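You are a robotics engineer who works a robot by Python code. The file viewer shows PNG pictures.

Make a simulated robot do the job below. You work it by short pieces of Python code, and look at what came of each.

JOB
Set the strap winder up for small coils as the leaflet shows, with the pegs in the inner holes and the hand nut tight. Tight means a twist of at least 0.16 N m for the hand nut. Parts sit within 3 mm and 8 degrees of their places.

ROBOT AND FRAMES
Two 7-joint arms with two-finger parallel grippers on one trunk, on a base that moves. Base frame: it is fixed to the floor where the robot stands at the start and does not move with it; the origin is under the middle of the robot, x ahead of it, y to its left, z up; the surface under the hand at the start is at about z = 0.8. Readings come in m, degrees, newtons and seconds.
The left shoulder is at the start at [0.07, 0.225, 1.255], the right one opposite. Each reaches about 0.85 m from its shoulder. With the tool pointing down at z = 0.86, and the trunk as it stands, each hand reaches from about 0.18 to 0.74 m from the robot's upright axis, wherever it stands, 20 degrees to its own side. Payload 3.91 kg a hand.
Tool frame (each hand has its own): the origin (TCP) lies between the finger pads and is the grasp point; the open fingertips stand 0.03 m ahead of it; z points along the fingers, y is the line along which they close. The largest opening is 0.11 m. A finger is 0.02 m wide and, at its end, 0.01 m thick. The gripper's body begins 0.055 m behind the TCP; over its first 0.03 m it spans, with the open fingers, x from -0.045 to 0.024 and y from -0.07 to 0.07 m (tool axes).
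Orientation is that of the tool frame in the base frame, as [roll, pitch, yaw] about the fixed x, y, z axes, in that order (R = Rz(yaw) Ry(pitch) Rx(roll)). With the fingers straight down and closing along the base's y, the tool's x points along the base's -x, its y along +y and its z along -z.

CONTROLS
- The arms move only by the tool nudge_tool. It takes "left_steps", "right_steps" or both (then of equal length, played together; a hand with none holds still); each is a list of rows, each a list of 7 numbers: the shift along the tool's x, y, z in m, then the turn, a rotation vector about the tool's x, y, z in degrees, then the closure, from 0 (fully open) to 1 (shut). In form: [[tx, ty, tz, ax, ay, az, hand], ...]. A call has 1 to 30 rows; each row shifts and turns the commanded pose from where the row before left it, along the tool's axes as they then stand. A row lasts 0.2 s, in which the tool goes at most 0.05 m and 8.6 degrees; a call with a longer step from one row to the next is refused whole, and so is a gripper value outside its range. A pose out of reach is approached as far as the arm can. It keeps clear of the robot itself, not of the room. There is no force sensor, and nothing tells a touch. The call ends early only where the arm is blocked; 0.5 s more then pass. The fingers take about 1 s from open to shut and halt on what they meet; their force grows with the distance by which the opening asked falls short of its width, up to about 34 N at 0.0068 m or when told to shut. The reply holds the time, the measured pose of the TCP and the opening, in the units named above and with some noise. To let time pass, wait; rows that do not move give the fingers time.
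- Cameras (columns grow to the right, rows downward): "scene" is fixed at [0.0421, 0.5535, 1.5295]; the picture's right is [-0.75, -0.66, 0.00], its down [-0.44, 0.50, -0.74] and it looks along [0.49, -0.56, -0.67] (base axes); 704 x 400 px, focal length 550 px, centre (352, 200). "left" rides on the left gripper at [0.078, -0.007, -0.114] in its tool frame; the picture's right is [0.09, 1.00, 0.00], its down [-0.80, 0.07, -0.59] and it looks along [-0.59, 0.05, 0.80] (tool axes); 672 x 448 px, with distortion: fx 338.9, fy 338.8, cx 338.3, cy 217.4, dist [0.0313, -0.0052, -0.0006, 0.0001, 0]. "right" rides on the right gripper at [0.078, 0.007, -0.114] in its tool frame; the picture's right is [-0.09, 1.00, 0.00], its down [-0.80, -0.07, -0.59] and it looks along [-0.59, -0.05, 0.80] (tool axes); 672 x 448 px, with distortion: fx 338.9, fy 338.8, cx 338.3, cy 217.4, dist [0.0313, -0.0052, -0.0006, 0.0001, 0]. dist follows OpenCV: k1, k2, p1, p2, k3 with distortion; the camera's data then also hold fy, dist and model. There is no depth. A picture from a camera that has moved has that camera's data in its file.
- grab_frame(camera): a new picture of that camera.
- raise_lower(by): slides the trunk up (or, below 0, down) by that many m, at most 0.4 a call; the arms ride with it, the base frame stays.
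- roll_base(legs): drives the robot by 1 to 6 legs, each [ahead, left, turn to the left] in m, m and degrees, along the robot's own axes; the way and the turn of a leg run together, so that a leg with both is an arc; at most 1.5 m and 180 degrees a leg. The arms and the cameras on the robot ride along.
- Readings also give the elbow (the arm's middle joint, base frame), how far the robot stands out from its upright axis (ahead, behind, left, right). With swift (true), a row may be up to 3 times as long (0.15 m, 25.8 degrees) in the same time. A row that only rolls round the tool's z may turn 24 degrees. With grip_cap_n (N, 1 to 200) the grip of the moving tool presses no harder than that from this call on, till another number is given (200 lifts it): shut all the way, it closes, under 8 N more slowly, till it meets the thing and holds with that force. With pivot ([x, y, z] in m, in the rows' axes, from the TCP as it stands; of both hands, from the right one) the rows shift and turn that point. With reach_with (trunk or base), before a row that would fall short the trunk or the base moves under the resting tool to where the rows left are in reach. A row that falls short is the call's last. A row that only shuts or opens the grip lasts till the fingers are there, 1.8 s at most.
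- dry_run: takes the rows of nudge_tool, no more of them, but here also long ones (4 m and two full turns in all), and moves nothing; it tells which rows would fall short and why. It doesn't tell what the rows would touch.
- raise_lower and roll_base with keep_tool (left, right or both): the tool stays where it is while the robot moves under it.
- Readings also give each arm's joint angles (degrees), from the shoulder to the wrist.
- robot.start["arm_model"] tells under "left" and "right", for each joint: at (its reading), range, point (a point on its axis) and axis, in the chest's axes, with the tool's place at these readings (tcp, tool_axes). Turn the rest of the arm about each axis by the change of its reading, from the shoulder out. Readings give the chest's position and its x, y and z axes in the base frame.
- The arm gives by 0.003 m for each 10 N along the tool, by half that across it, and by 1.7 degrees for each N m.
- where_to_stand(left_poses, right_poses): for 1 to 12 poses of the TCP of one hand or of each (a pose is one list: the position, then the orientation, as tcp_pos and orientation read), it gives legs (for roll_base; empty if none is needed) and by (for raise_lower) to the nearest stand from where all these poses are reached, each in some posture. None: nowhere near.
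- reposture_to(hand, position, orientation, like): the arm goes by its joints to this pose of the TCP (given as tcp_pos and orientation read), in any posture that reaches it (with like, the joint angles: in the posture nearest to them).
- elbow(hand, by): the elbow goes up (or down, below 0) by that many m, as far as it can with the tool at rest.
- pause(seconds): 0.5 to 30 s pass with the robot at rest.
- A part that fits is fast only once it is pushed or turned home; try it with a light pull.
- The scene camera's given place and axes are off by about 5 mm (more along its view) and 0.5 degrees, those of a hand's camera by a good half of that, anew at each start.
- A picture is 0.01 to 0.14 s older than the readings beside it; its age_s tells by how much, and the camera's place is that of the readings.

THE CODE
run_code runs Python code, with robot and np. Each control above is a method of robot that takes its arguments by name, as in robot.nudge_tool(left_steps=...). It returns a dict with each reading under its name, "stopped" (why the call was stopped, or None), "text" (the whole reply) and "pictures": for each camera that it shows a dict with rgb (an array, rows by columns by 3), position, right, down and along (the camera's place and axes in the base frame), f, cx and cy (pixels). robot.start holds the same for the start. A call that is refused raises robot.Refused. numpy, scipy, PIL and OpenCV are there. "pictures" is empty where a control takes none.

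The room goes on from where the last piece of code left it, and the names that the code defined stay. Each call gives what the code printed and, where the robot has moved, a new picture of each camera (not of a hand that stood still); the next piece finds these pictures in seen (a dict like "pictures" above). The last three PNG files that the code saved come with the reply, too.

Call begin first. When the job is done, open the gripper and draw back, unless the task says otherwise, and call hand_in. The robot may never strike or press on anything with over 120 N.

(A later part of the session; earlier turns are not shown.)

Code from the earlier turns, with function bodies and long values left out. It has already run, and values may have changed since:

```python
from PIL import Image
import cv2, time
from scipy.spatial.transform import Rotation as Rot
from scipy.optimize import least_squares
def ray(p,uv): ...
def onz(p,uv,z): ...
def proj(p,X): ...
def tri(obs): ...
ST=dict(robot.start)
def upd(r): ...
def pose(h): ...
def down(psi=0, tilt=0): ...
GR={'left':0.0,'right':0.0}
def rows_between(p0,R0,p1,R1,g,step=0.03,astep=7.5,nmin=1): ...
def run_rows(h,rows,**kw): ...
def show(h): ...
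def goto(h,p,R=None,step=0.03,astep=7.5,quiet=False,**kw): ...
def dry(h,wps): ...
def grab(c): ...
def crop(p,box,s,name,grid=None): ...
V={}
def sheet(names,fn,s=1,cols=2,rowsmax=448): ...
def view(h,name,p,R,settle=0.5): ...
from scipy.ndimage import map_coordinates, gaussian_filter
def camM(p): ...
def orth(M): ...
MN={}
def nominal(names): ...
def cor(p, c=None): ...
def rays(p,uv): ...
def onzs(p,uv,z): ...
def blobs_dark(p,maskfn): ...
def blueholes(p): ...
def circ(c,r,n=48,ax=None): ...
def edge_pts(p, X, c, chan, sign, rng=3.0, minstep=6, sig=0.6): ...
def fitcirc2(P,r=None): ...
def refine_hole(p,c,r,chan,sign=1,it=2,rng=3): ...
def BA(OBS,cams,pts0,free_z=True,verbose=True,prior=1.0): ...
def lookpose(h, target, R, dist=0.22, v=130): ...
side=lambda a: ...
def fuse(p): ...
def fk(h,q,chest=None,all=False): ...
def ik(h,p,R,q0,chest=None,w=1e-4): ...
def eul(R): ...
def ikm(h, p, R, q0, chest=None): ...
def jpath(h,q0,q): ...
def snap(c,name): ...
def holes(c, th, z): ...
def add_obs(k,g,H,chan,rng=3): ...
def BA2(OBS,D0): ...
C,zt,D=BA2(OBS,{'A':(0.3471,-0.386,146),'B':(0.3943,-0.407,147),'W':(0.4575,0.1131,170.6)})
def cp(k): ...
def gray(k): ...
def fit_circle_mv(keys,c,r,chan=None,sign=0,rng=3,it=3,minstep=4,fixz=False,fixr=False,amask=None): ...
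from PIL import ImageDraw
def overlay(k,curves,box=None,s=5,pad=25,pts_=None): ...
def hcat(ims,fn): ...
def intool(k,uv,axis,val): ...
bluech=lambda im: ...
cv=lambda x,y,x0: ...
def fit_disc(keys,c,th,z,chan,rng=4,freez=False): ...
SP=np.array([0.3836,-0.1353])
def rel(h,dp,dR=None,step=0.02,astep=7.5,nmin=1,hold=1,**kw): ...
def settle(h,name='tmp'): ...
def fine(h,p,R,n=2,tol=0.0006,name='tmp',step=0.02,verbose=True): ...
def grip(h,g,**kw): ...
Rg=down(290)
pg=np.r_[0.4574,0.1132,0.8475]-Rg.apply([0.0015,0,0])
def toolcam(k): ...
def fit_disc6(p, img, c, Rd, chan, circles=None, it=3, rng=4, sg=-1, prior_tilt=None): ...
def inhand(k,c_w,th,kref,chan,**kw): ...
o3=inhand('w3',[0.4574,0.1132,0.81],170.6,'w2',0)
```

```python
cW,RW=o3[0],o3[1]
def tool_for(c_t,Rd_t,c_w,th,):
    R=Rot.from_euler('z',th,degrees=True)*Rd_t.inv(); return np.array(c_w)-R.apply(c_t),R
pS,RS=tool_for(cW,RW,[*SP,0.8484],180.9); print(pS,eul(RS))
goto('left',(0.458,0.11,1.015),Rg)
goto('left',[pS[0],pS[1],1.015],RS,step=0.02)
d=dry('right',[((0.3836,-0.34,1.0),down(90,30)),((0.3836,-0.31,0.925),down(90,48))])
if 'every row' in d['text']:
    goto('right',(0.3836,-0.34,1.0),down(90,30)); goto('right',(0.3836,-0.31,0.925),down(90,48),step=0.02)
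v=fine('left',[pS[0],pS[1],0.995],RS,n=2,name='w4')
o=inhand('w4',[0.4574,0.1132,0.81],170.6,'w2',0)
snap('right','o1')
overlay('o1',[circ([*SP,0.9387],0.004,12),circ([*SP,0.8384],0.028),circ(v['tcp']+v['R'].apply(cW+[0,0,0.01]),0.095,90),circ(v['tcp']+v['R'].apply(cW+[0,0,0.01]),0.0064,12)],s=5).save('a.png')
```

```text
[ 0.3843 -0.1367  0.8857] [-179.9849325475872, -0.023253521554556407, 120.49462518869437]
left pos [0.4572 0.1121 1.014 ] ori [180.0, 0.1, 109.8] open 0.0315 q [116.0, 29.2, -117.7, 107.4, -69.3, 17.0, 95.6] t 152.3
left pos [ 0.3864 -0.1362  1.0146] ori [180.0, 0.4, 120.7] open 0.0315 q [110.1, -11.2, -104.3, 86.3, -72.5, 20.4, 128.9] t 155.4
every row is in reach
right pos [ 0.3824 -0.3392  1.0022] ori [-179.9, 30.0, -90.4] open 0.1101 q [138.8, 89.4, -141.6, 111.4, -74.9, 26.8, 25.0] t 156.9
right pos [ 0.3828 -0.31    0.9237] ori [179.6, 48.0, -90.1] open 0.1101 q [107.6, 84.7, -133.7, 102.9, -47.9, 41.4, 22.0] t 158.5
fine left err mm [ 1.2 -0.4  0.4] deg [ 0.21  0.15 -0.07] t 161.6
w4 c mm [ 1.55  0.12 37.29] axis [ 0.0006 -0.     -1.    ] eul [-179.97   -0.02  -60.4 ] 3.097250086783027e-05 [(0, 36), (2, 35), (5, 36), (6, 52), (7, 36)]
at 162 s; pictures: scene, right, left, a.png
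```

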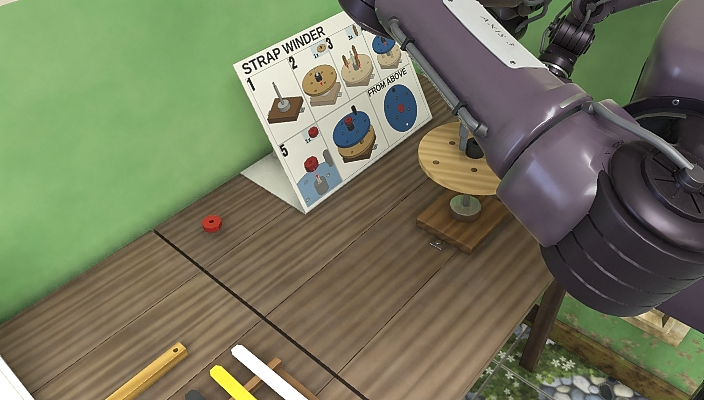

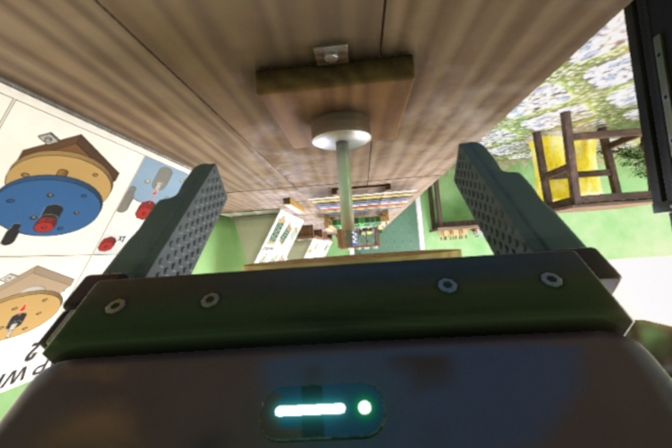

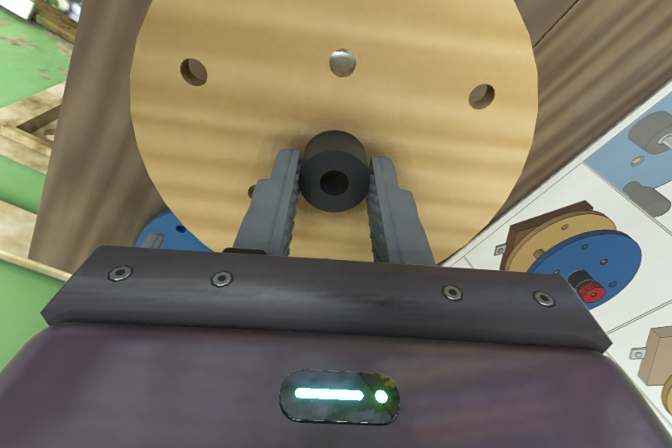

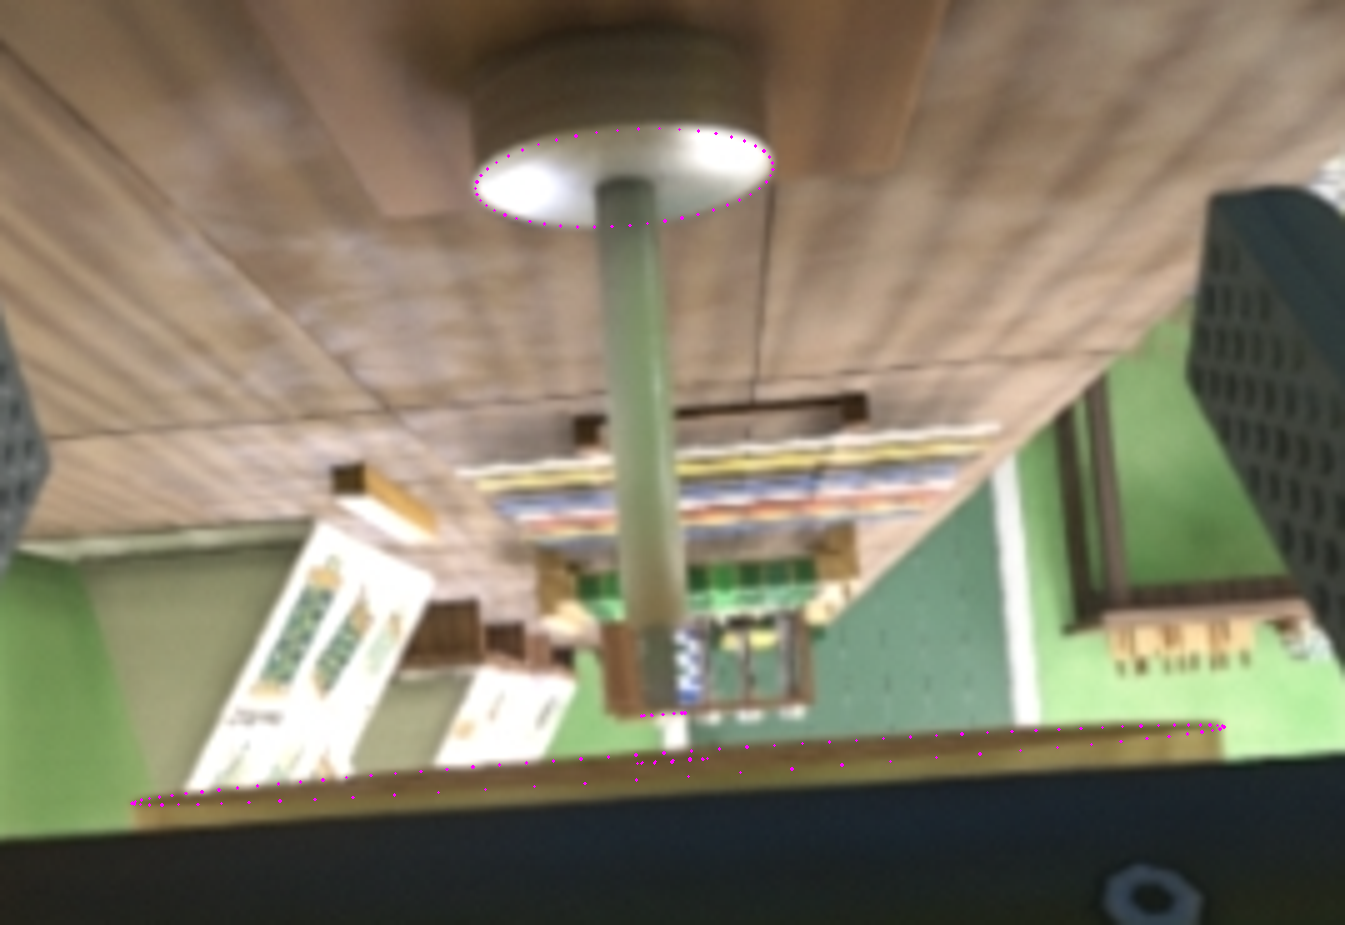

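```python
def descend(h,pT,RT,zs,gain=0.5,tol=0.0018,name='tmp',check=None):
    # step down to each z; steer xy gently; stop if the hand lags
    v=V[name] if name in V and V[name]['cam']==h else settle(h,name)
    zc=v['tcp'][2]; log=[]
    for z in zs:
        e=np.array(pT[:2])-v['tcp'][:2]
        rel(h,[*(gain*e),z-zc],step=0.005); zc=z
        v=settle(h,name); e=v['tcp']-np.r_[pT[:2],z]
        extra=check(name) if check else ''
        print(f'z {z:.4f} err mm',(e*1000).round(1),'deg',np.degrees((v['R']*RT.inv()).as_rotvec()).round(2),extra)
        if e[2]>tol: print('LAG'); return False
    return True
def chkW(k):
    o=fit_disc6(toolcam(k),V[k]['rgb'],cW,RW,0); return f'inhand {(o[0]*1000).round(2)} {o[1].apply([0,0,1])}'
V['tmp']=V['w4']
descend('left',pS,RS,[0.989,0.984,0.980,0.975,0.971,0.968,0.965,0.961],check=chkW)
snap('right','o2'); crop(V['o2'],(220,100,480,280),5,'a.png')
```

```text
z 0.9890 err mm [0.2 0.8 0. ] deg [-0.2  -0.15  0.07] inhand [ 1.55  0.12 37.28] [ 0.0008 -0.0001 -1.    ]
z 0.9840 err mm [-0.8  0.5 -0.1] deg [-0.15 -0.15  0.14] inhand [ 1.55  0.12 37.28] [ 0.0006 -0.     -1.    ]
z 0.9800 err mm [ 0.  -0.5  0.5] deg [-0.13 -0.17  0.02] inhand [ 1.56  0.12 37.28] [ 0.0007 -0.0001 -1.    ]
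z 0.9750 err mm [ 0.3 -0.3 -0.1] deg [-0.12 -0.17  0.06] inhand [ 1.55  0.12 37.28] [ 0.0005  0.0002 -1.    ]
z 0.9710 err mm [-0.5 -0.2 -0.1] deg [-0.13 -0.15  0.07] inhand [ 1.55  0.12 37.28] [ 0.0006  0.     -1.    ]
z 0.9680 err mm [-0.3  0.5  0.2] deg [-0.13 -0.17  0.09] inhand [ 1.55  0.12 37.28] [ 0.0007 -0.0001 -1.    ]
z 0.9650 err mm [ 0.7 -0.6 -0.3] deg [-0.03  0.13 -0.02] inhand [ 1.55  0.11 37.29] [ 0.0006 -0.0002 -1.    ]
z 0.9610 err mm [-0.5 -0.3 -0.3] deg [-0.11  0.06  0.05] inhand [ 1.54  0.1  37.28] [ 0.0004 -0.0005 -1.    ]
at 171 s; pictures: scene, left, a.png
```

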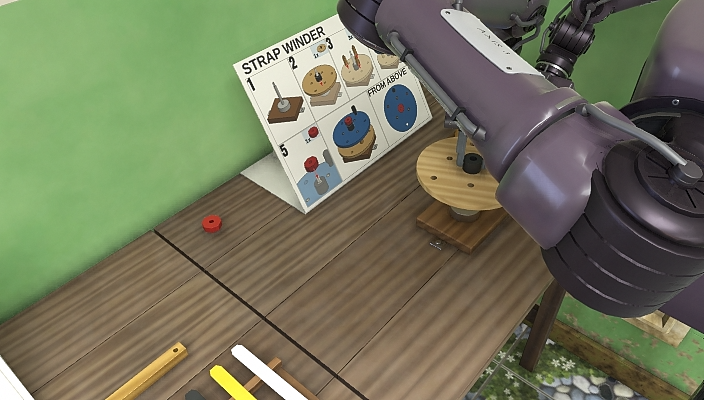

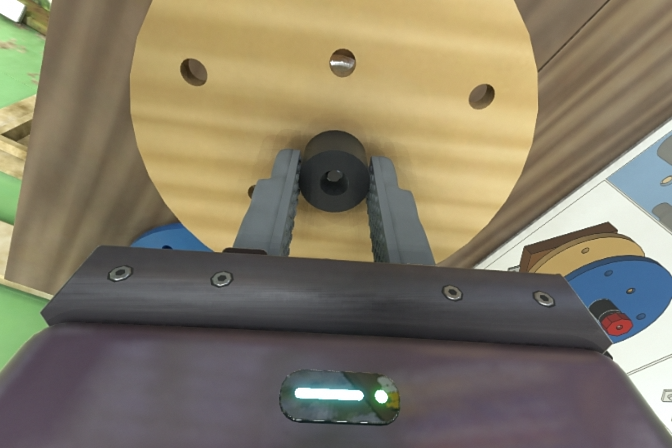

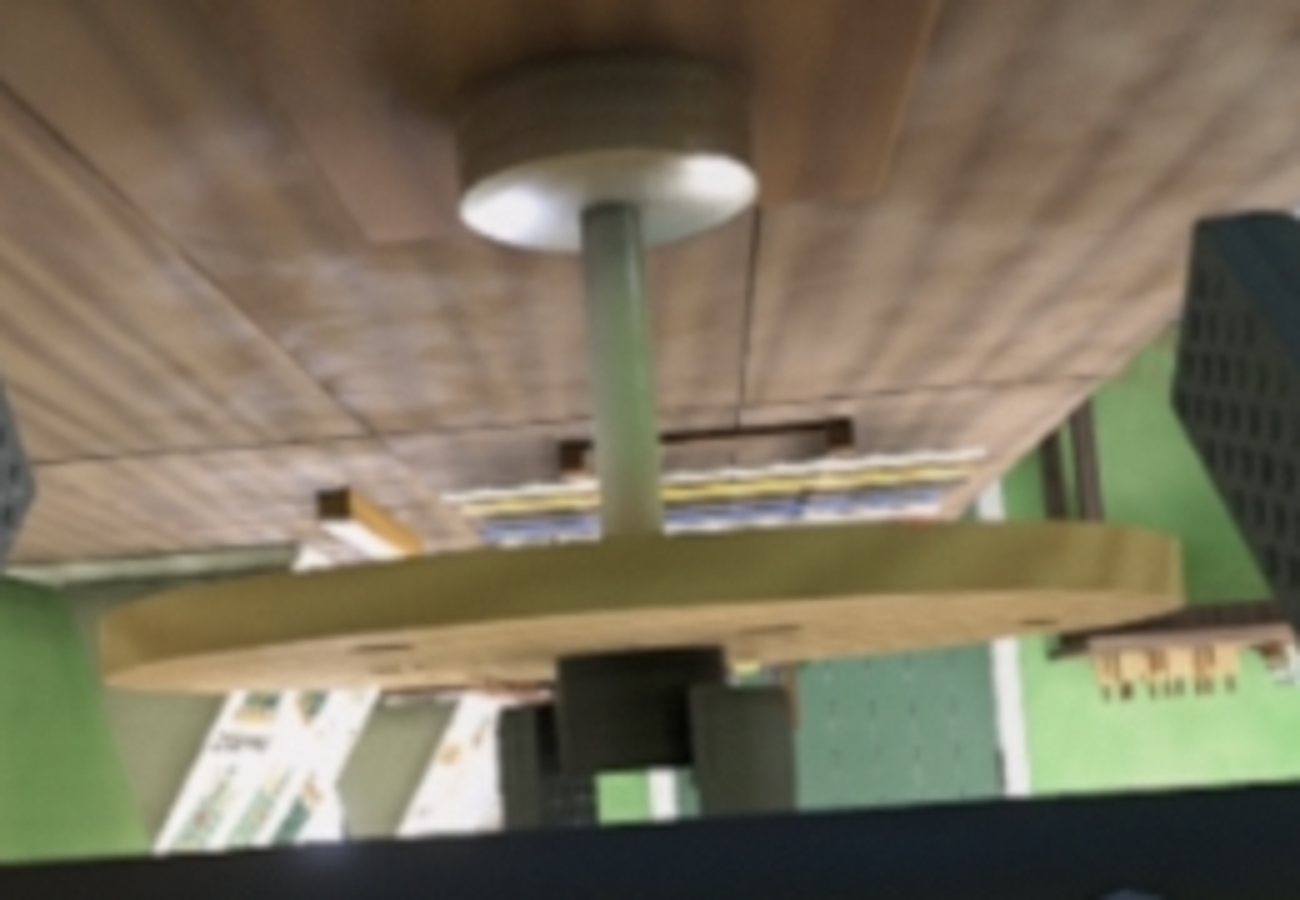

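```python
ok=descend('left',pS,RS,[0.951,0.941,0.931,0.921,0.911,0.901,0.893,0.888,0.8858],gain=0.4,check=chkW)
snap('right','o2'); crop(V['o2'],(220,80,480,260),5,'a.png')
```

```text
z 0.9510 err mm [ 0.6  0.1 -0.1] deg [-0.11  0.05 -0.04] inhand [ 1.55  0.12 37.28] [-0.0003 -0.0001 -1.    ]
z 0.9410 err mm [-0.1 -0.1  0.6] deg [-0.12  0.08  0.04] inhand [ 1.55  0.12 37.3 ] [ 0.      0.0001 -1.    ]
z 0.9310 err mm [ 0.1 -0.6  0.2] deg [-0.06  0.05  0.  ] inhand [ 1.55  0.12 37.29] [-0.0001 -0.0001 -1.    ]
z 0.9210 err mm [-0.4 -0.3  1. ] deg [-0.12  0.03  0.1 ] inhand [ 1.55  0.12 37.3 ] [-0.0003  0.     -1.    ]
z 0.9110 err mm [-0.5  0.2  0.7] deg [-0.07  0.    0.11] inhand [ 1.56  0.13 37.29] [-0.0002  0.     -1.    ]
z 0.9010 err mm [-0.3  0.1  0.1] deg [-0.11  0.06  0.09] inhand [ 1.55  0.13 37.29] [-0.0004  0.0002 -1.    ]
z 0.8930 err mm [0.3 0.7 2. ] deg [-0.09  0.    0.08] inhand [ 1.55  0.13 37.29] [-0.0005  0.0002 -1.    ]
LAG
at 181 s; pictures: scene, left, a.png
```

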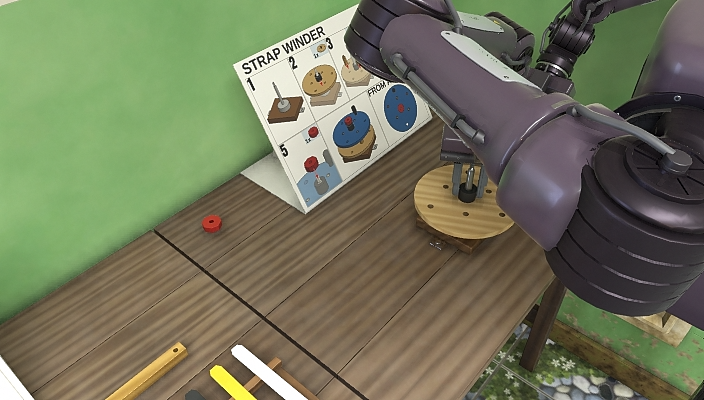

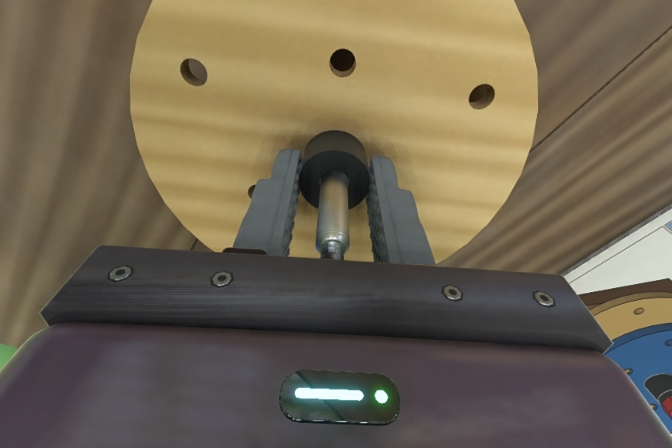

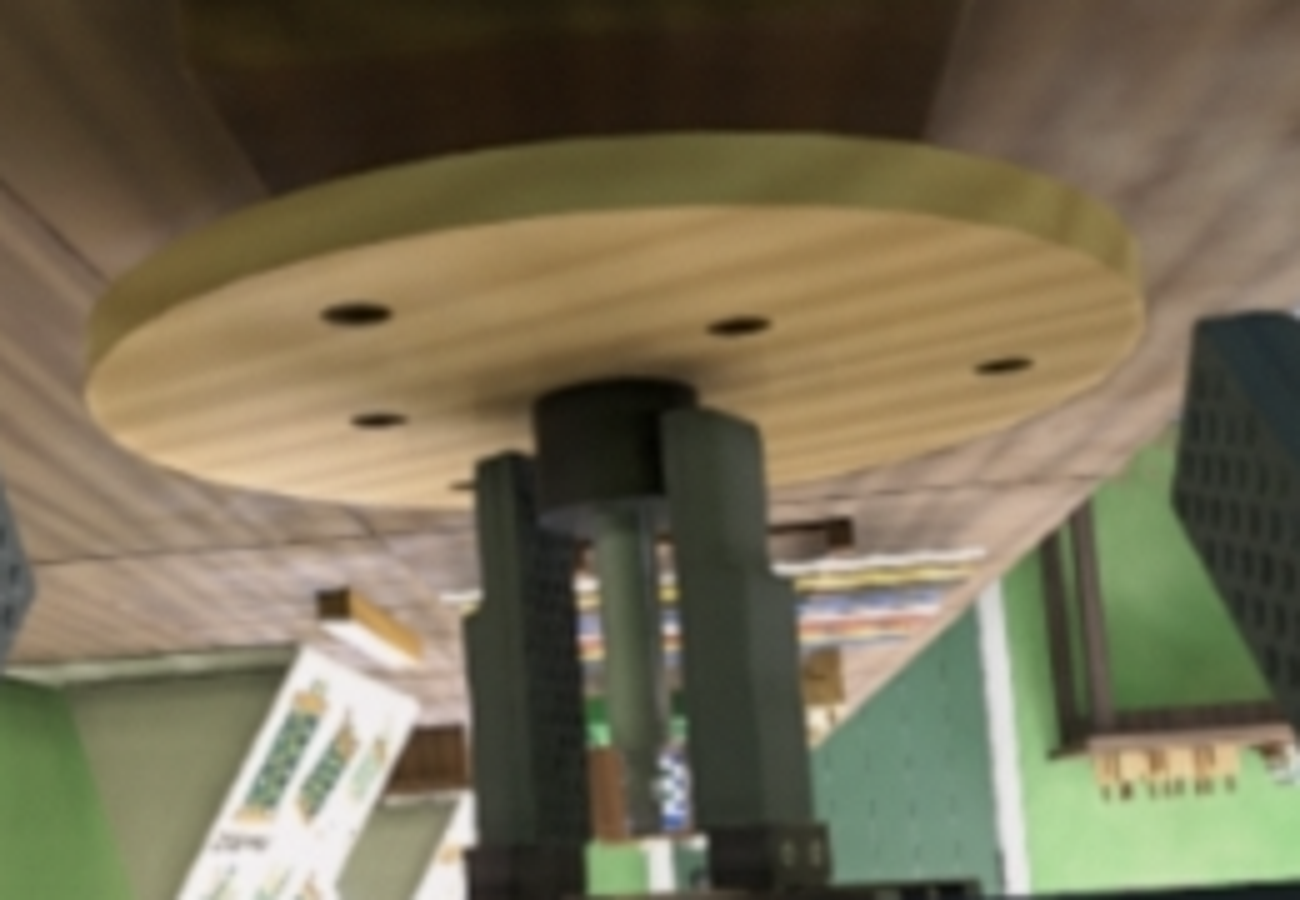

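```python
ok=descend('left',pS,RS,[0.891,0.888,0.886,0.8848],gain=0.4,check=chkW,tol=0.002)
snap('right','o2'); print(fit_disc6(cp('o2'),V['o2']['rgb'],[*SP,0.8484],Rot.from_euler('z',180.9,degrees=True),0)[:1])
overlay('o2',[circ([*SP,0.8484],0.095,90),circ([*SP,0.8384],0.095,90),circ([*SP,0.8704],0.016,24)],s=5).save('a.png')
```

```text
z 0.8910 err mm [ 1.  -0.5 -0.8] deg [-0.05  0.04  0.12] inhand [ 1.55  0.13 37.28] [-0.0005  0.0003 -1.    ]
z 0.8880 err mm [-0.7 -0.5 -0.6] deg [-0.   -0.05  0.09] inhand [ 1.55  0.14 37.29] [-0.0013 -0.0002 -1.    ]
z 0.8860 err mm [-0.7 -0.5  1.4] deg [-0.03 -0.    0.08] inhand [ 1.56  0.14 37.28] [-0.0014 -0.0001 -1.    ]
z 0.8848 err mm [-0.7 -0.6  2.6] deg [-0.03 -0.    0.09] inhand [ 1.56  0.14 37.27] [-0.0013 -0.0002 -1.    ]
LAG
(array([ 0.3831, -0.1359,  0.8494]),)
at 185 s; pictures: scene, left, a.png
```

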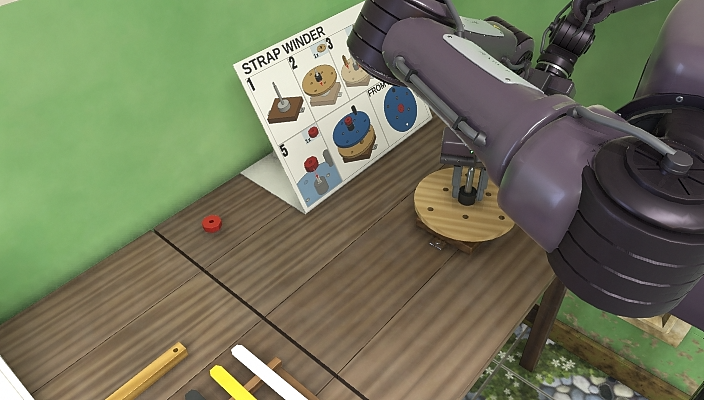

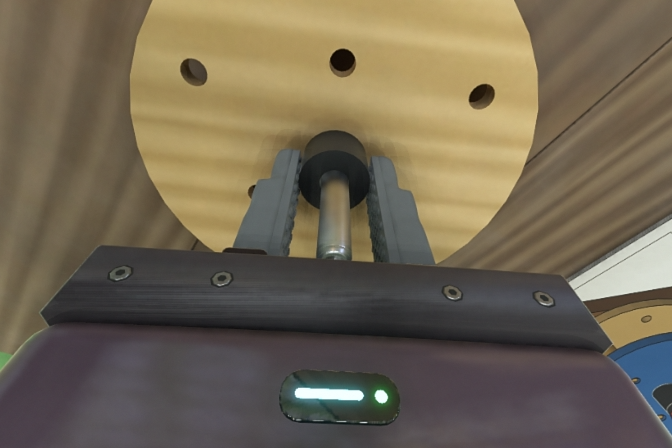

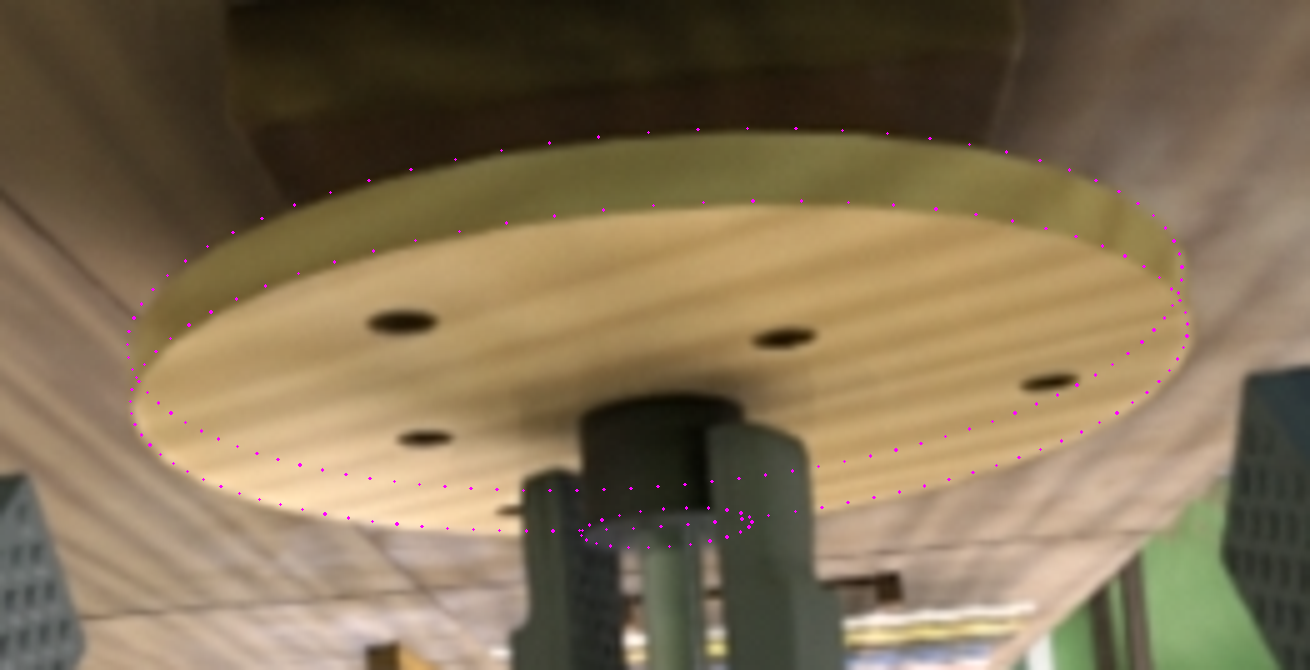

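```python
rel('left',[0,0,0.002])
grip('left',0.45)
rel('left',[0,0,0.10],step=0.015)
v=settle('left','w5'); show('left')
print(fit_disc(['w5'],SP,180.9,0.8484,0,freez=True))
goto('left',(0.40,0.0,1.02),down(280,10))
goto('left',(0.42,0.12,1.05),down(280,0))
goto('right',(0.3836,-0.32,1.0),down(90,20))
view('right','w6',(0.3836,-0.17,1.0),down(90,0))
print(fit_disc(['w6'],SP,180.9,0.8484,0,freez=True))
print(fit_disc(['w5','w6'],SP,180.9,0.8484,0,freez=True))
```

```text
left opening 0.0603
left pos [ 0.3851 -0.136   0.9856] ori [-179.9, -0.1, 120.6] open 0.0603 q [106.4, -12.0, -106.5, 85.3, -71.2, 17.5, 128.5] t 190.0
(array([ 0.3844, -0.1362]), np.float64(180.9442732644466), np.float64(0.8505607692535185), 6, np.float64(0.03247028202130186))
left pos [ 0.3989 -0.0009  1.0186] ori [179.9, 9.9, 99.8] open 0.0603 q [113.4, 22.1, -109.0, 114.8, -61.9, 13.0, 103.9] t 191.6
left pos [0.4205 0.1224 1.0499] ori [-179.6, 0.2, 100.2] open 0.0603 q [122.6, 34.0, -115.6, 116.2, -72.1, 21.2, 89.7] t 193.2
right pos [ 0.3836 -0.3193  0.9994] ori [-179.6, 20.3, -89.9] open 0.1101 q [123.3, 85.3, -123.4, 117.7, -77.0, 19.0, 33.9] t 194.4
right pos [ 0.3855 -0.17    0.9996] ori [179.9, -0.1, -89.8] open 0.1101 q [116.4, 45.2, -117.2, 125.7, -73.1, 10.2, 77.5] t 196.9
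(array([ 0.3837, -0.1352]), np.float64(181.10934888588784), np.float64(0.8498591491500508), 6, np.float64(0.053319527194132056))
(array([ 0.3841, -0.136 ]), np.float64(181.00148632444115), np.float64(0.8514286489741374), 12, np.float64(0.42660849895287845))
at 197 s; pictures: scene, right, left
```

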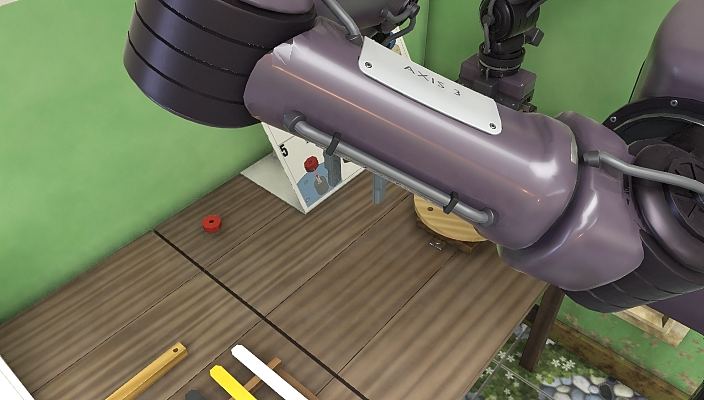

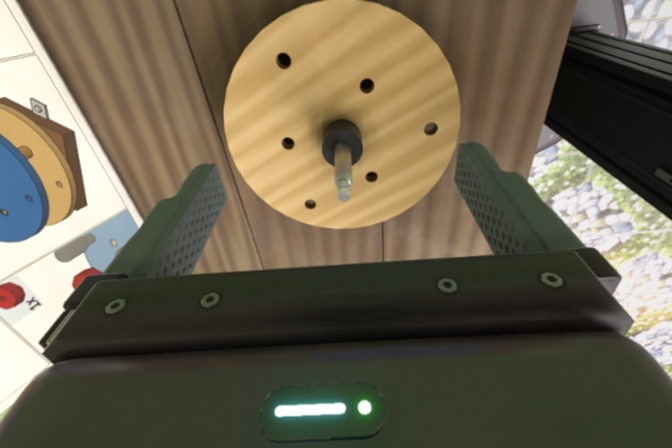

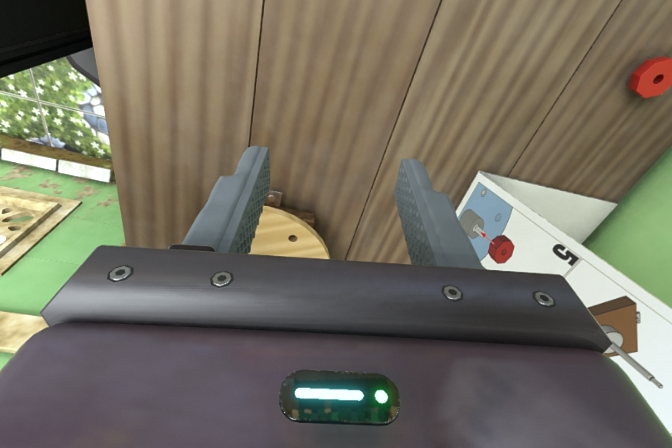

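```python
goto('right',(0.45,-0.30,1.0),down(45,0))
view('right','p1',(0.505,-0.383,0.905),down(2,0))
view('right','p2',(0.51,-0.383,0.905),down(2,25))
view('right','p3',(0.52,-0.40,0.915),down(70,10))
hcat([Image.fromarray(V[k]['rgb'][40:260,200:480]).resize((700,550),Image.BICUBIC) for k in ('p1','p2','p3')],'a.png')
crop(V['p2'],(290,90,390,240),8,'b.png')
```

```text
right pos [ 0.4486 -0.302   0.9994] ori [179.5, 0.0, -135.0] open 0.1101 q [117.5, 59.8, -122.3, 109.4, -77.8, 10.2, 92.0] t 198.8
right pos [ 0.506  -0.3854  0.9062] ori [-179.9, 0.3, -178.2] open 0.1101 q [101.4, 56.8, -123.3, 85.5, -66.3, 7.6, 116.8] t 201.1
right pos [ 0.5072 -0.3796  0.9061] ori [-179.6, 24.7, -177.9] open 0.1101 q [100.0, 75.5, -121.8, 105.3, -45.3, -14.1, 112.8] t 203.4
right pos [ 0.5196 -0.4002  0.9147] ori [-179.8, 10.3, -109.9] open 0.1101 q [103.3, 60.9, -124.5, 81.3, -60.9, 17.2, 41.9] t 206.4
at 206 s; pictures: scene, right, b.png
```

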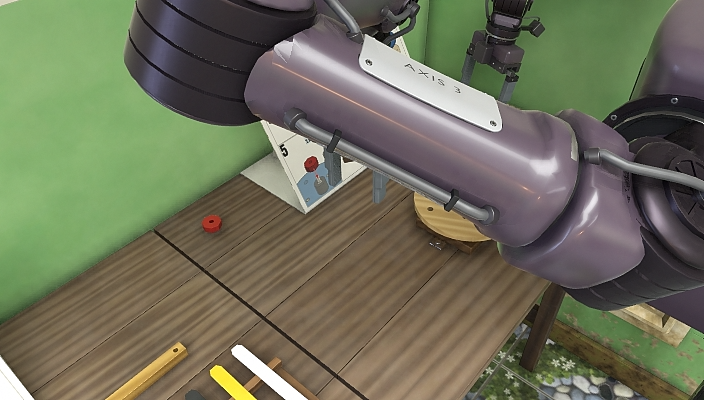

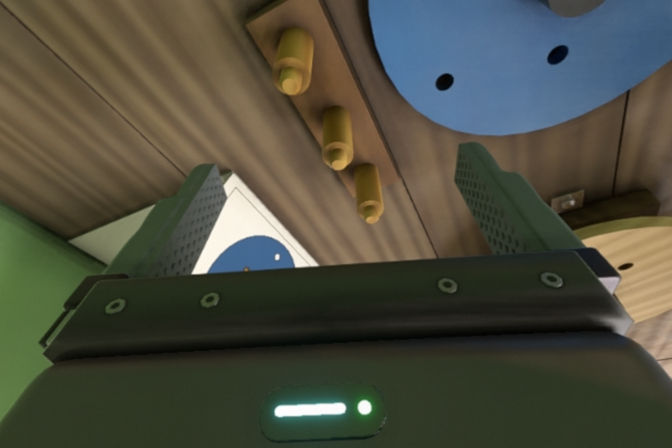

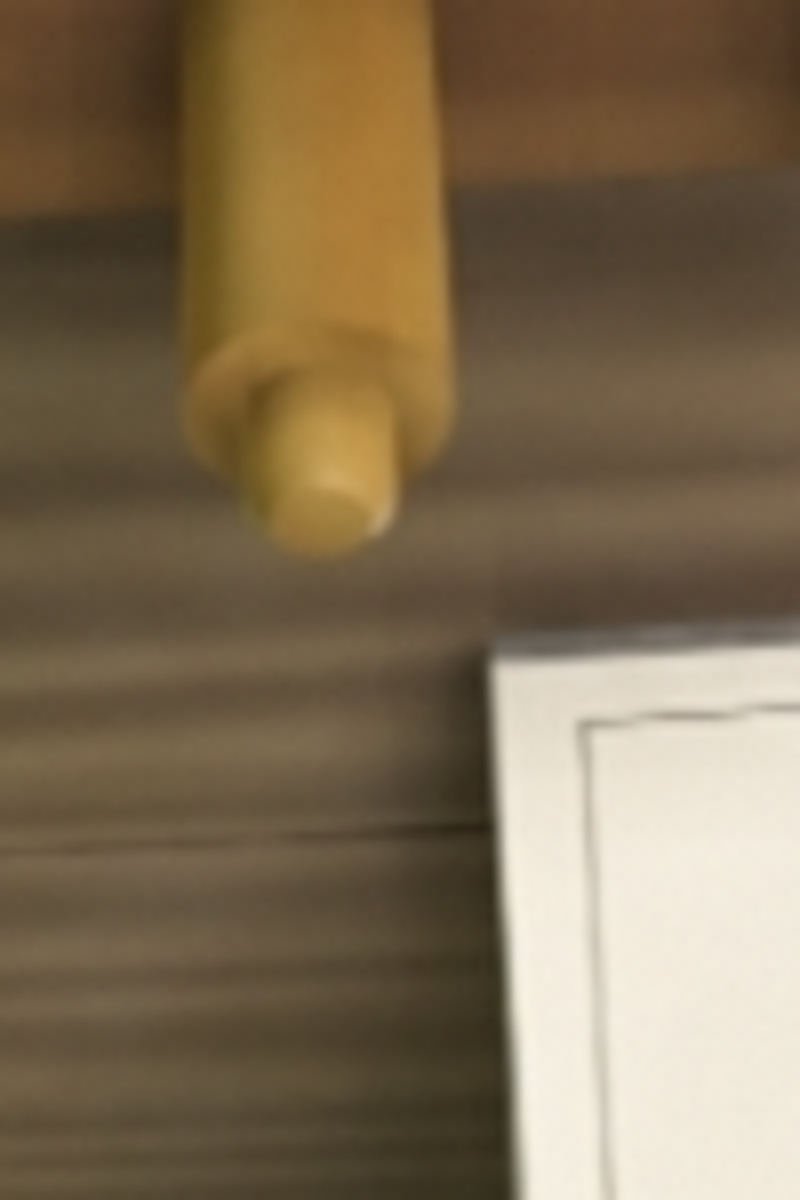

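```python
def sil_points(p,c,Rb,segs,occl=None):
    # segs: list of (z0,r0,z1,r1) convex pieces in the body frame. returns (seg,frac,angle) samples on the outline + normals
    o=Rb.inv().apply(p['position']-c); samples=[]; hulls=[]
    A=np.linspace(0,2*np.pi,40,endpoint=False)
    def P3(s,fr,a):
        z0,r0,z1,r1=segs[s]; r=r0+(r1-r0)*fr; return np.c_[r*np.cos(a),r*np.sin(a),(z0+(z1-z0)*fr)*np.ones_like(a)]
    W=lambda Xb: proj(p,Rb.apply(Xb)+c)
    for s,(z0,r0,z1,r1) in enumerate(segs):
        hulls.append(cv2.convexHull(np.r_[W(P3(s,0,A)),W(P3(s,1,A))].astype(np.float32)))
    az=np.arctan2(o[1],o[0]); dist=np.hypot(o[0],o[1])
    for s,(z0,r0,z1,r1) in enumerate(segs):
        cen=W(np.array([[0,0,(z0+z1)/2]]))[0]
        for fr in (0,1):
            uv=W(P3(s,fr,A)); t=W(P3(s,fr,A+0.01))-uv; cc=W(np.array([[0,0,z0+(z1-z0)*fr]]))[0]
            for a,u,tt in zip(A,uv,t): samples.append((s,fr,a,u,tt,cc))
        if abs(z1-z0)>0.003:
            for sg in (1,-1):
                a=np.array([az+sg*np.arccos(r0/dist)])
                for fr in np.linspace(0.05,0.95,int(abs(z1-z0)/0.0012)):
                    u=W(P3(s,fr,a))[0]; samples.append((s,fr,a[0],u,W(P3(s,fr+0.01,a))[0]-u,W(np.array([[0,0,z0+(z1-z0)*fr]]))[0]))
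    out=[]
    for s,fr,a,u,tt,cc in samples:
        if max(cv2.pointPolygonTest(h,(float(u[0]),float(u[1])),True) for h in hulls)>0.12: continue
        n=np.array([tt[1],-tt[0]]); n/=np.linalg.norm(n)
        if n@(u-cc)<0: n=-n
        if occl is not None and occl(u,s,fr): continue
        out.append((s,fr,a,u,n))
    return out
def yel(img):
    im=img.astype(float); return 100*(im[...,1]-im[...,2])/(im.mean(2)+30)+0.25*im[...,1]
def search(ch,uv,nrm,sign,rng):
    g=gaussian_filter(ch,0.6); s=np.arange(-rng,rng+1e-6,0.1); P=uv[:,None,:]+s[None,:,None]*nrm[:,None,:]
    d=np.gradient(map_coordinates(g,[P[...,1],P[...,0]],order=3,mode='nearest'),0.1,axis=1); d=d*sign if sign else np.abs(d)
    k=d.argmax(1); return P[np.arange(len(k)),k],(k>0)&(k<len(s)-1),d.max(1)
def fit_rev(views,model,x0,prior,chan=yel,sign=-1,it=4,rng=4,minstep=3,occl=None):
    # views: list of (camera,img); model(x)->(c,Rb,segs)
    x=np.array(x0,float); xp=x.copy(); chs=[chan(im) for _,im in views]
    for k in range(it):
        c,Rb,segs=model(x); E=[]
        for (p,im),ch in zip(views,chs):
            S_=sil_points(p,c,Rb,segs,occl); uv=np.array([s[3] for s in S_]); n=np.array([s[4] for s in S_])
            e,ok,st=search(ch,uv,n,sign,rng if k<2 else 2); ok&=st>minstep
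            E.append((p,np.array([s[:3] for s in S_])[ok],e[ok],n[ok]))
        def f(x):
            c,Rb,segs=model(x); sg=np.array(segs); out=[]
            for p,sa,e,n in E:
                q=sg[sa[:,0].astype(int)]; fr=sa[:,1]; r=q[:,1]+(q[:,3]-q[:,1])*fr; z=q[:,0]+(q[:,2]-q[:,0])*fr
                uv=proj(p,Rb.apply(np.c_[r*np.cos(sa[:,2]),r*np.sin(sa[:,2]),z])+c); out.append(((uv-e)*n).sum(1))
            out.append((x-xp)/np.array(prior)*0.5); return np.concatenate(out)
        s=least_squares(f,x,x_scale=0.001,loss='soft_l1',f_scale=0.5); x=s.x
    return x,np.median(np.abs(s.fun)),[len(e[2]) for e in E]
def pegsegs(L,rb=0.009,rp=0.0049,Lp=0.0095,ch=0.0015,low=False):
    s=[(-L,rb,0,rb),(0,rp,Lp-ch,rp),(Lp-ch,rp,Lp,rp-ch)]
    if low: s+=[(-L-Lp+ch,rp,-L,rp),(-L-Lp,rp-ch,-L-Lp+ch,rp)]
    return s
def draw_rev(p,img,c,Rb,segs,s=6,pad=15):
    S_=sil_points(p,c,Rb,segs); uv=np.array([q[3] for q in S_]); box=(int(uv[:,0].min()-pad),int(uv[:,1].min()-pad),int(uv[:,0].max()+pad),int(uv[:,1].max()+pad))
    im=Image.fromarray(img).crop(box); im=im.resize((im.width*s,im.height*s),Image.BICUBIC); d=ImageDraw.Draw(im)
    for u,v in uv:
        x,y=(u+0.5-box[0])*s,(v+0.5-box[1])*s; d.ellipse((x-1,y-1,x+1,y+1),fill=(0,0,255))
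    return im
tip,_=tri([(cp('p2'),(329.8,154.8)),(cp('p3'),(338,165)),(cp('r12'),(340,149))]); print(tip,_)
I3=Rot.identity(); PK=['p1','p2','p3','r11','r12']
PEG=[]
for dy in (0.0485,0,-0.0485):
    model=lambda x:(x[:3],I3,pegsegs(x[3],x[4],x[5],x[6]))
    x,r,n=fit_rev([(cp(k),V[k]['rgb']) for k in PK],model,[tip[0],tip[1]+dy,tip[2]-0.0095,0.044,0.009,0.0049,0.0095],[0.01]*7,it=5,rng=5); print(x,r,n); PEG.append(x)
hcat([draw_rev(cp(k),V[k]['rgb'],*model(PEG[1]),s=5) for k in PK],'a.png')
```

```text
[ 0.5262 -0.3823  0.8626] [array([ 1.1, -1.5]), array([1.1, 0.3]), array([-1.5,  2.1])]
[ 0.5257 -0.3331  0.8539  0.0389  0.009   0.0049  0.009 ] 0.49783176027335857 [118, 147, 152, 143, 118]
[ 0.5268 -0.383   0.854   0.0397  0.009   0.005   0.0086] 0.5053323460400486 [125, 147, 132, 145, 109]
[ 0.5275 -0.4331  0.8539  0.0393  0.0091  0.005   0.009 ] 0.5985553854206964 [131, 142, 110, 148, 121]
at 206 s; pictures: a.png
```

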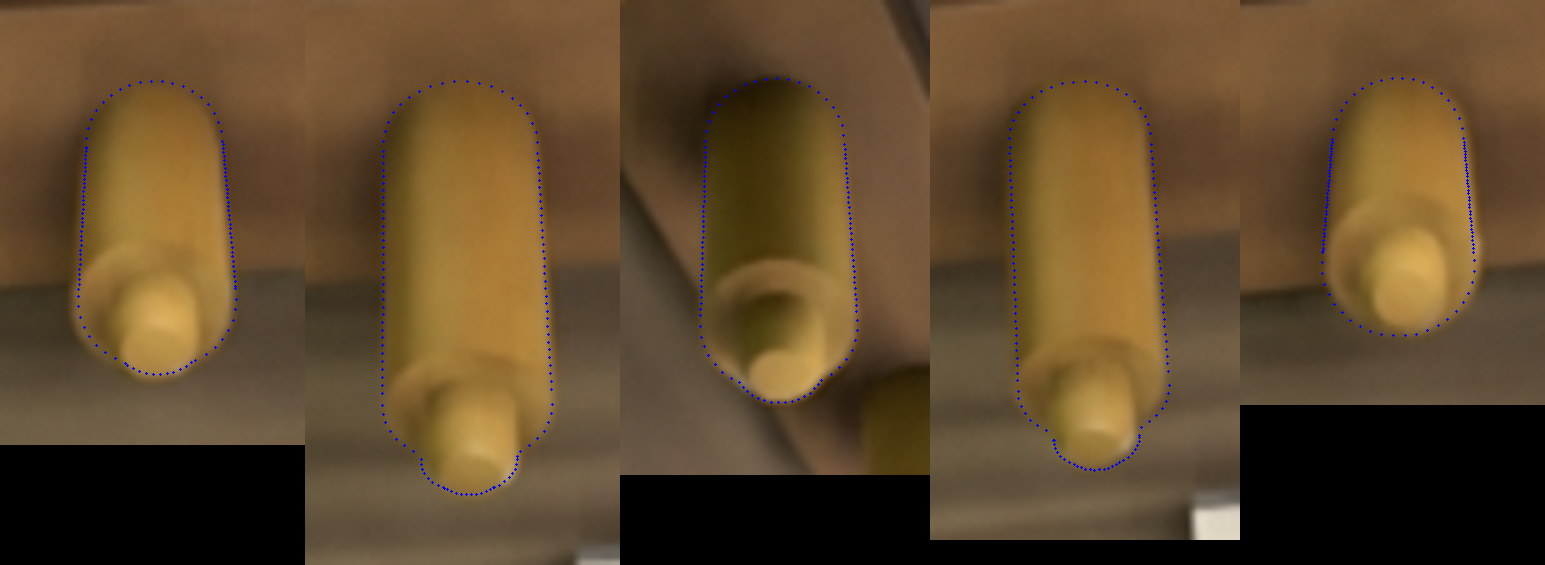

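```python
PS=pegsegs(0.040,0.009,0.0049,0.009)
def peg_xy(k,xy,z=0.854,rng=5,occl=None):
    model=lambda x:(np.r_[x[:2],z],I3,PS)
    x,r,n=fit_rev([(cp(k),V[k]['rgb'])],model,xy,[0.01]*2,it=4,rng=rng,occl=occl); print('peg at',x,round(r,2),n)
    return x,draw_rev(cp(k),V[k]['rgb'],*model(x),s=5)
def pre_pick(i,psi=91):
    R=down(psi); xy=PEG[i][:2]; off=R.apply([0.0015,0,0])
    goto('right',np.r_[xy,0.95]-off,R,quiet=True)
    if GR['right']!=0.62: grip('right',0.62)
    fine('right',np.r_[xy,0.905]-off,R,n=1,name='pa')
    x1,im1=peg_xy('pa',xy)
    assert np.linalg.norm(x1-xy)<0.002
    xy=(xy*2+x1)/3
    fine('right',np.r_[xy,0.856]-off,R,n=2,name='pb',step=0.015)
    x2,im2=peg_xy('pb',xy)
    v=V['pb']; print('peg top in tool mm',1000*v['R'].inv().apply(np.r_[x2,0.854]-v['tcp']))
    hcat([im1,im2],'a.png'); return x2
x2=pre_pick(0)
```

```text
right opening 0.0417
fine right err mm [ 0.3  0.  -0.1] deg [-0.02 -0.14 -0.02] t 211.5
peg at [ 0.5261 -0.3334] 0.3 [108]
fine right err mm [ 1.2 -0.3  0.4] deg [-0.    0.22 -0.03] t 215.4
peg at [ 0.526 -0.333] 0.41 [115]
peg top in tool mm [ 1.6532 -1.3792  1.617 ]
at 215 s; pictures: scene, right, a.png
```

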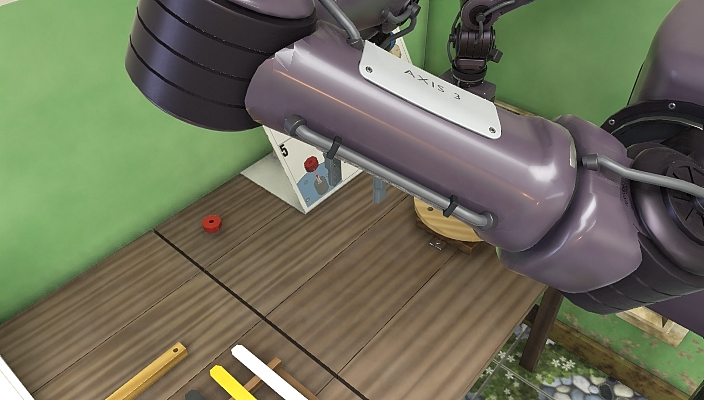

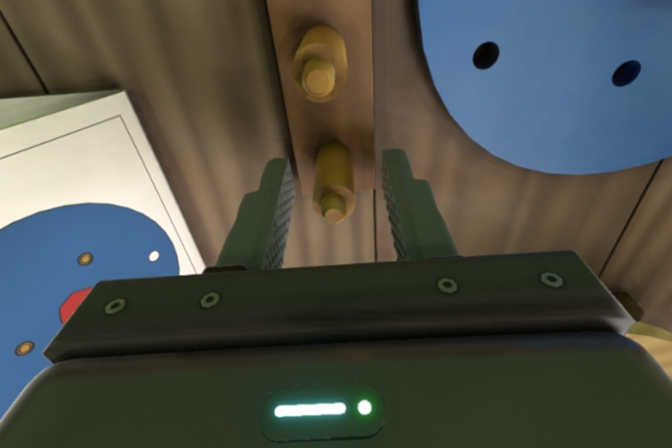

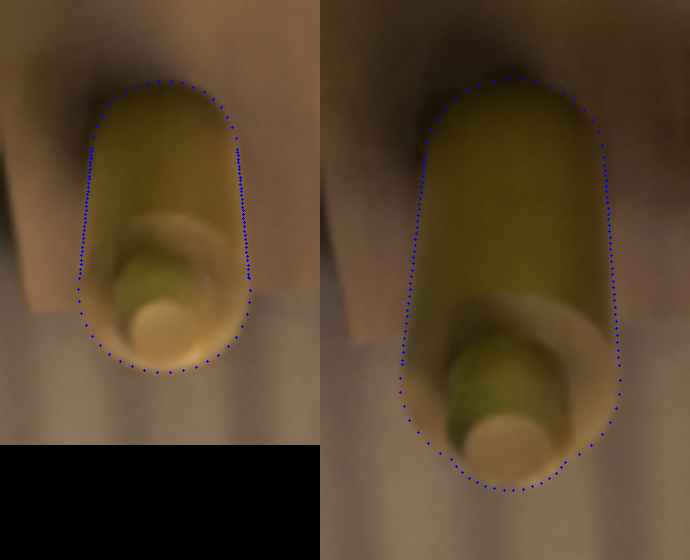

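```python
def centre_peg(xy,n=2):
    for i in range(n+1):
        v=settle('right','pb'); x2,_=peg_xy('pb',xy); t=v['R'].inv().apply(np.r_[x2,0.854]-v['tcp']); print('in tool',(1000*t).round(2))
        e=np.array([t[0]-0.0015,t[1],0])
        if (abs(e[1])<0.0004 and abs(e[0])<0.001) or i==n: return t
        rel('right',v['R'].apply(e))
def peg_inhand(k,t0,h='right'):
    Rdn=Rot.from_euler('x',180,degrees=True)
    model=lambda x:(x[:3],Rot.from_rotvec([x[3]*10,x[4]*10,0])*Rdn,PS)
    x,r,n=fit_rev([(toolcam(k),V[k]['rgb'])],model,np.r_[t0,0,0],[0.002,0.002,0.0007,0.001,0.001],it=4,rng=4)
    c,Rb,_=model(x); tipp=c+Rb.apply([0,0,-0.049]); print('in hand top',(1000*c).round(2),'tip',(1000*tipp).round(2),'tilt',np.degrees(x[3:]*10).round(2),round(r,2),n)
    return c,Rb,tipp,draw_rev(toolcam(k),V[k]['rgb'],*model(x),s=6)
t0=centre_peg(x2)
grip('right',1.0)
settle('right','pc'); c,Rb,tipp,im1=peg_inhand('pc',t0*[1,0,1])
rel('right',[0,0,0.015],step=0.005)
rel('right',[0,0,0.05],step=0.02)
settle('right','pd'); c,Rb,tipp,im2=peg_inhand('pd',t0*[1,0,1]); hcat([im1,im2],'a.png'); show('right')
```

```text
peg at [ 0.526 -0.333] 0.49 [115]
in tool [ 1.69 -1.35  1.62]
peg at [ 0.5261 -0.3336] 0.51 [117]
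in tool [ 1.81 -0.16  1.63]
right opening 0.0168
in hand top [ 1.1  -0.32  2.17] tip [ 1.19 -0.36 51.17] tilt [0.05 0.1 ] 0.48 [61]
in hand top [-1.05  0.05  1.73] tip [ 1.89  0.23 50.64] tilt [-0.21  3.44] 0.52 [43]
right pos [ 0.5269 -0.3318  0.9224] ori [180.0, 0.0, -89.0] open 0.0168 q [103.6, 49.4, -122.6, 85.2, -68.3, 10.5, 34.3] t 221.9
at 222 s; pictures: scene, right, a.png
```

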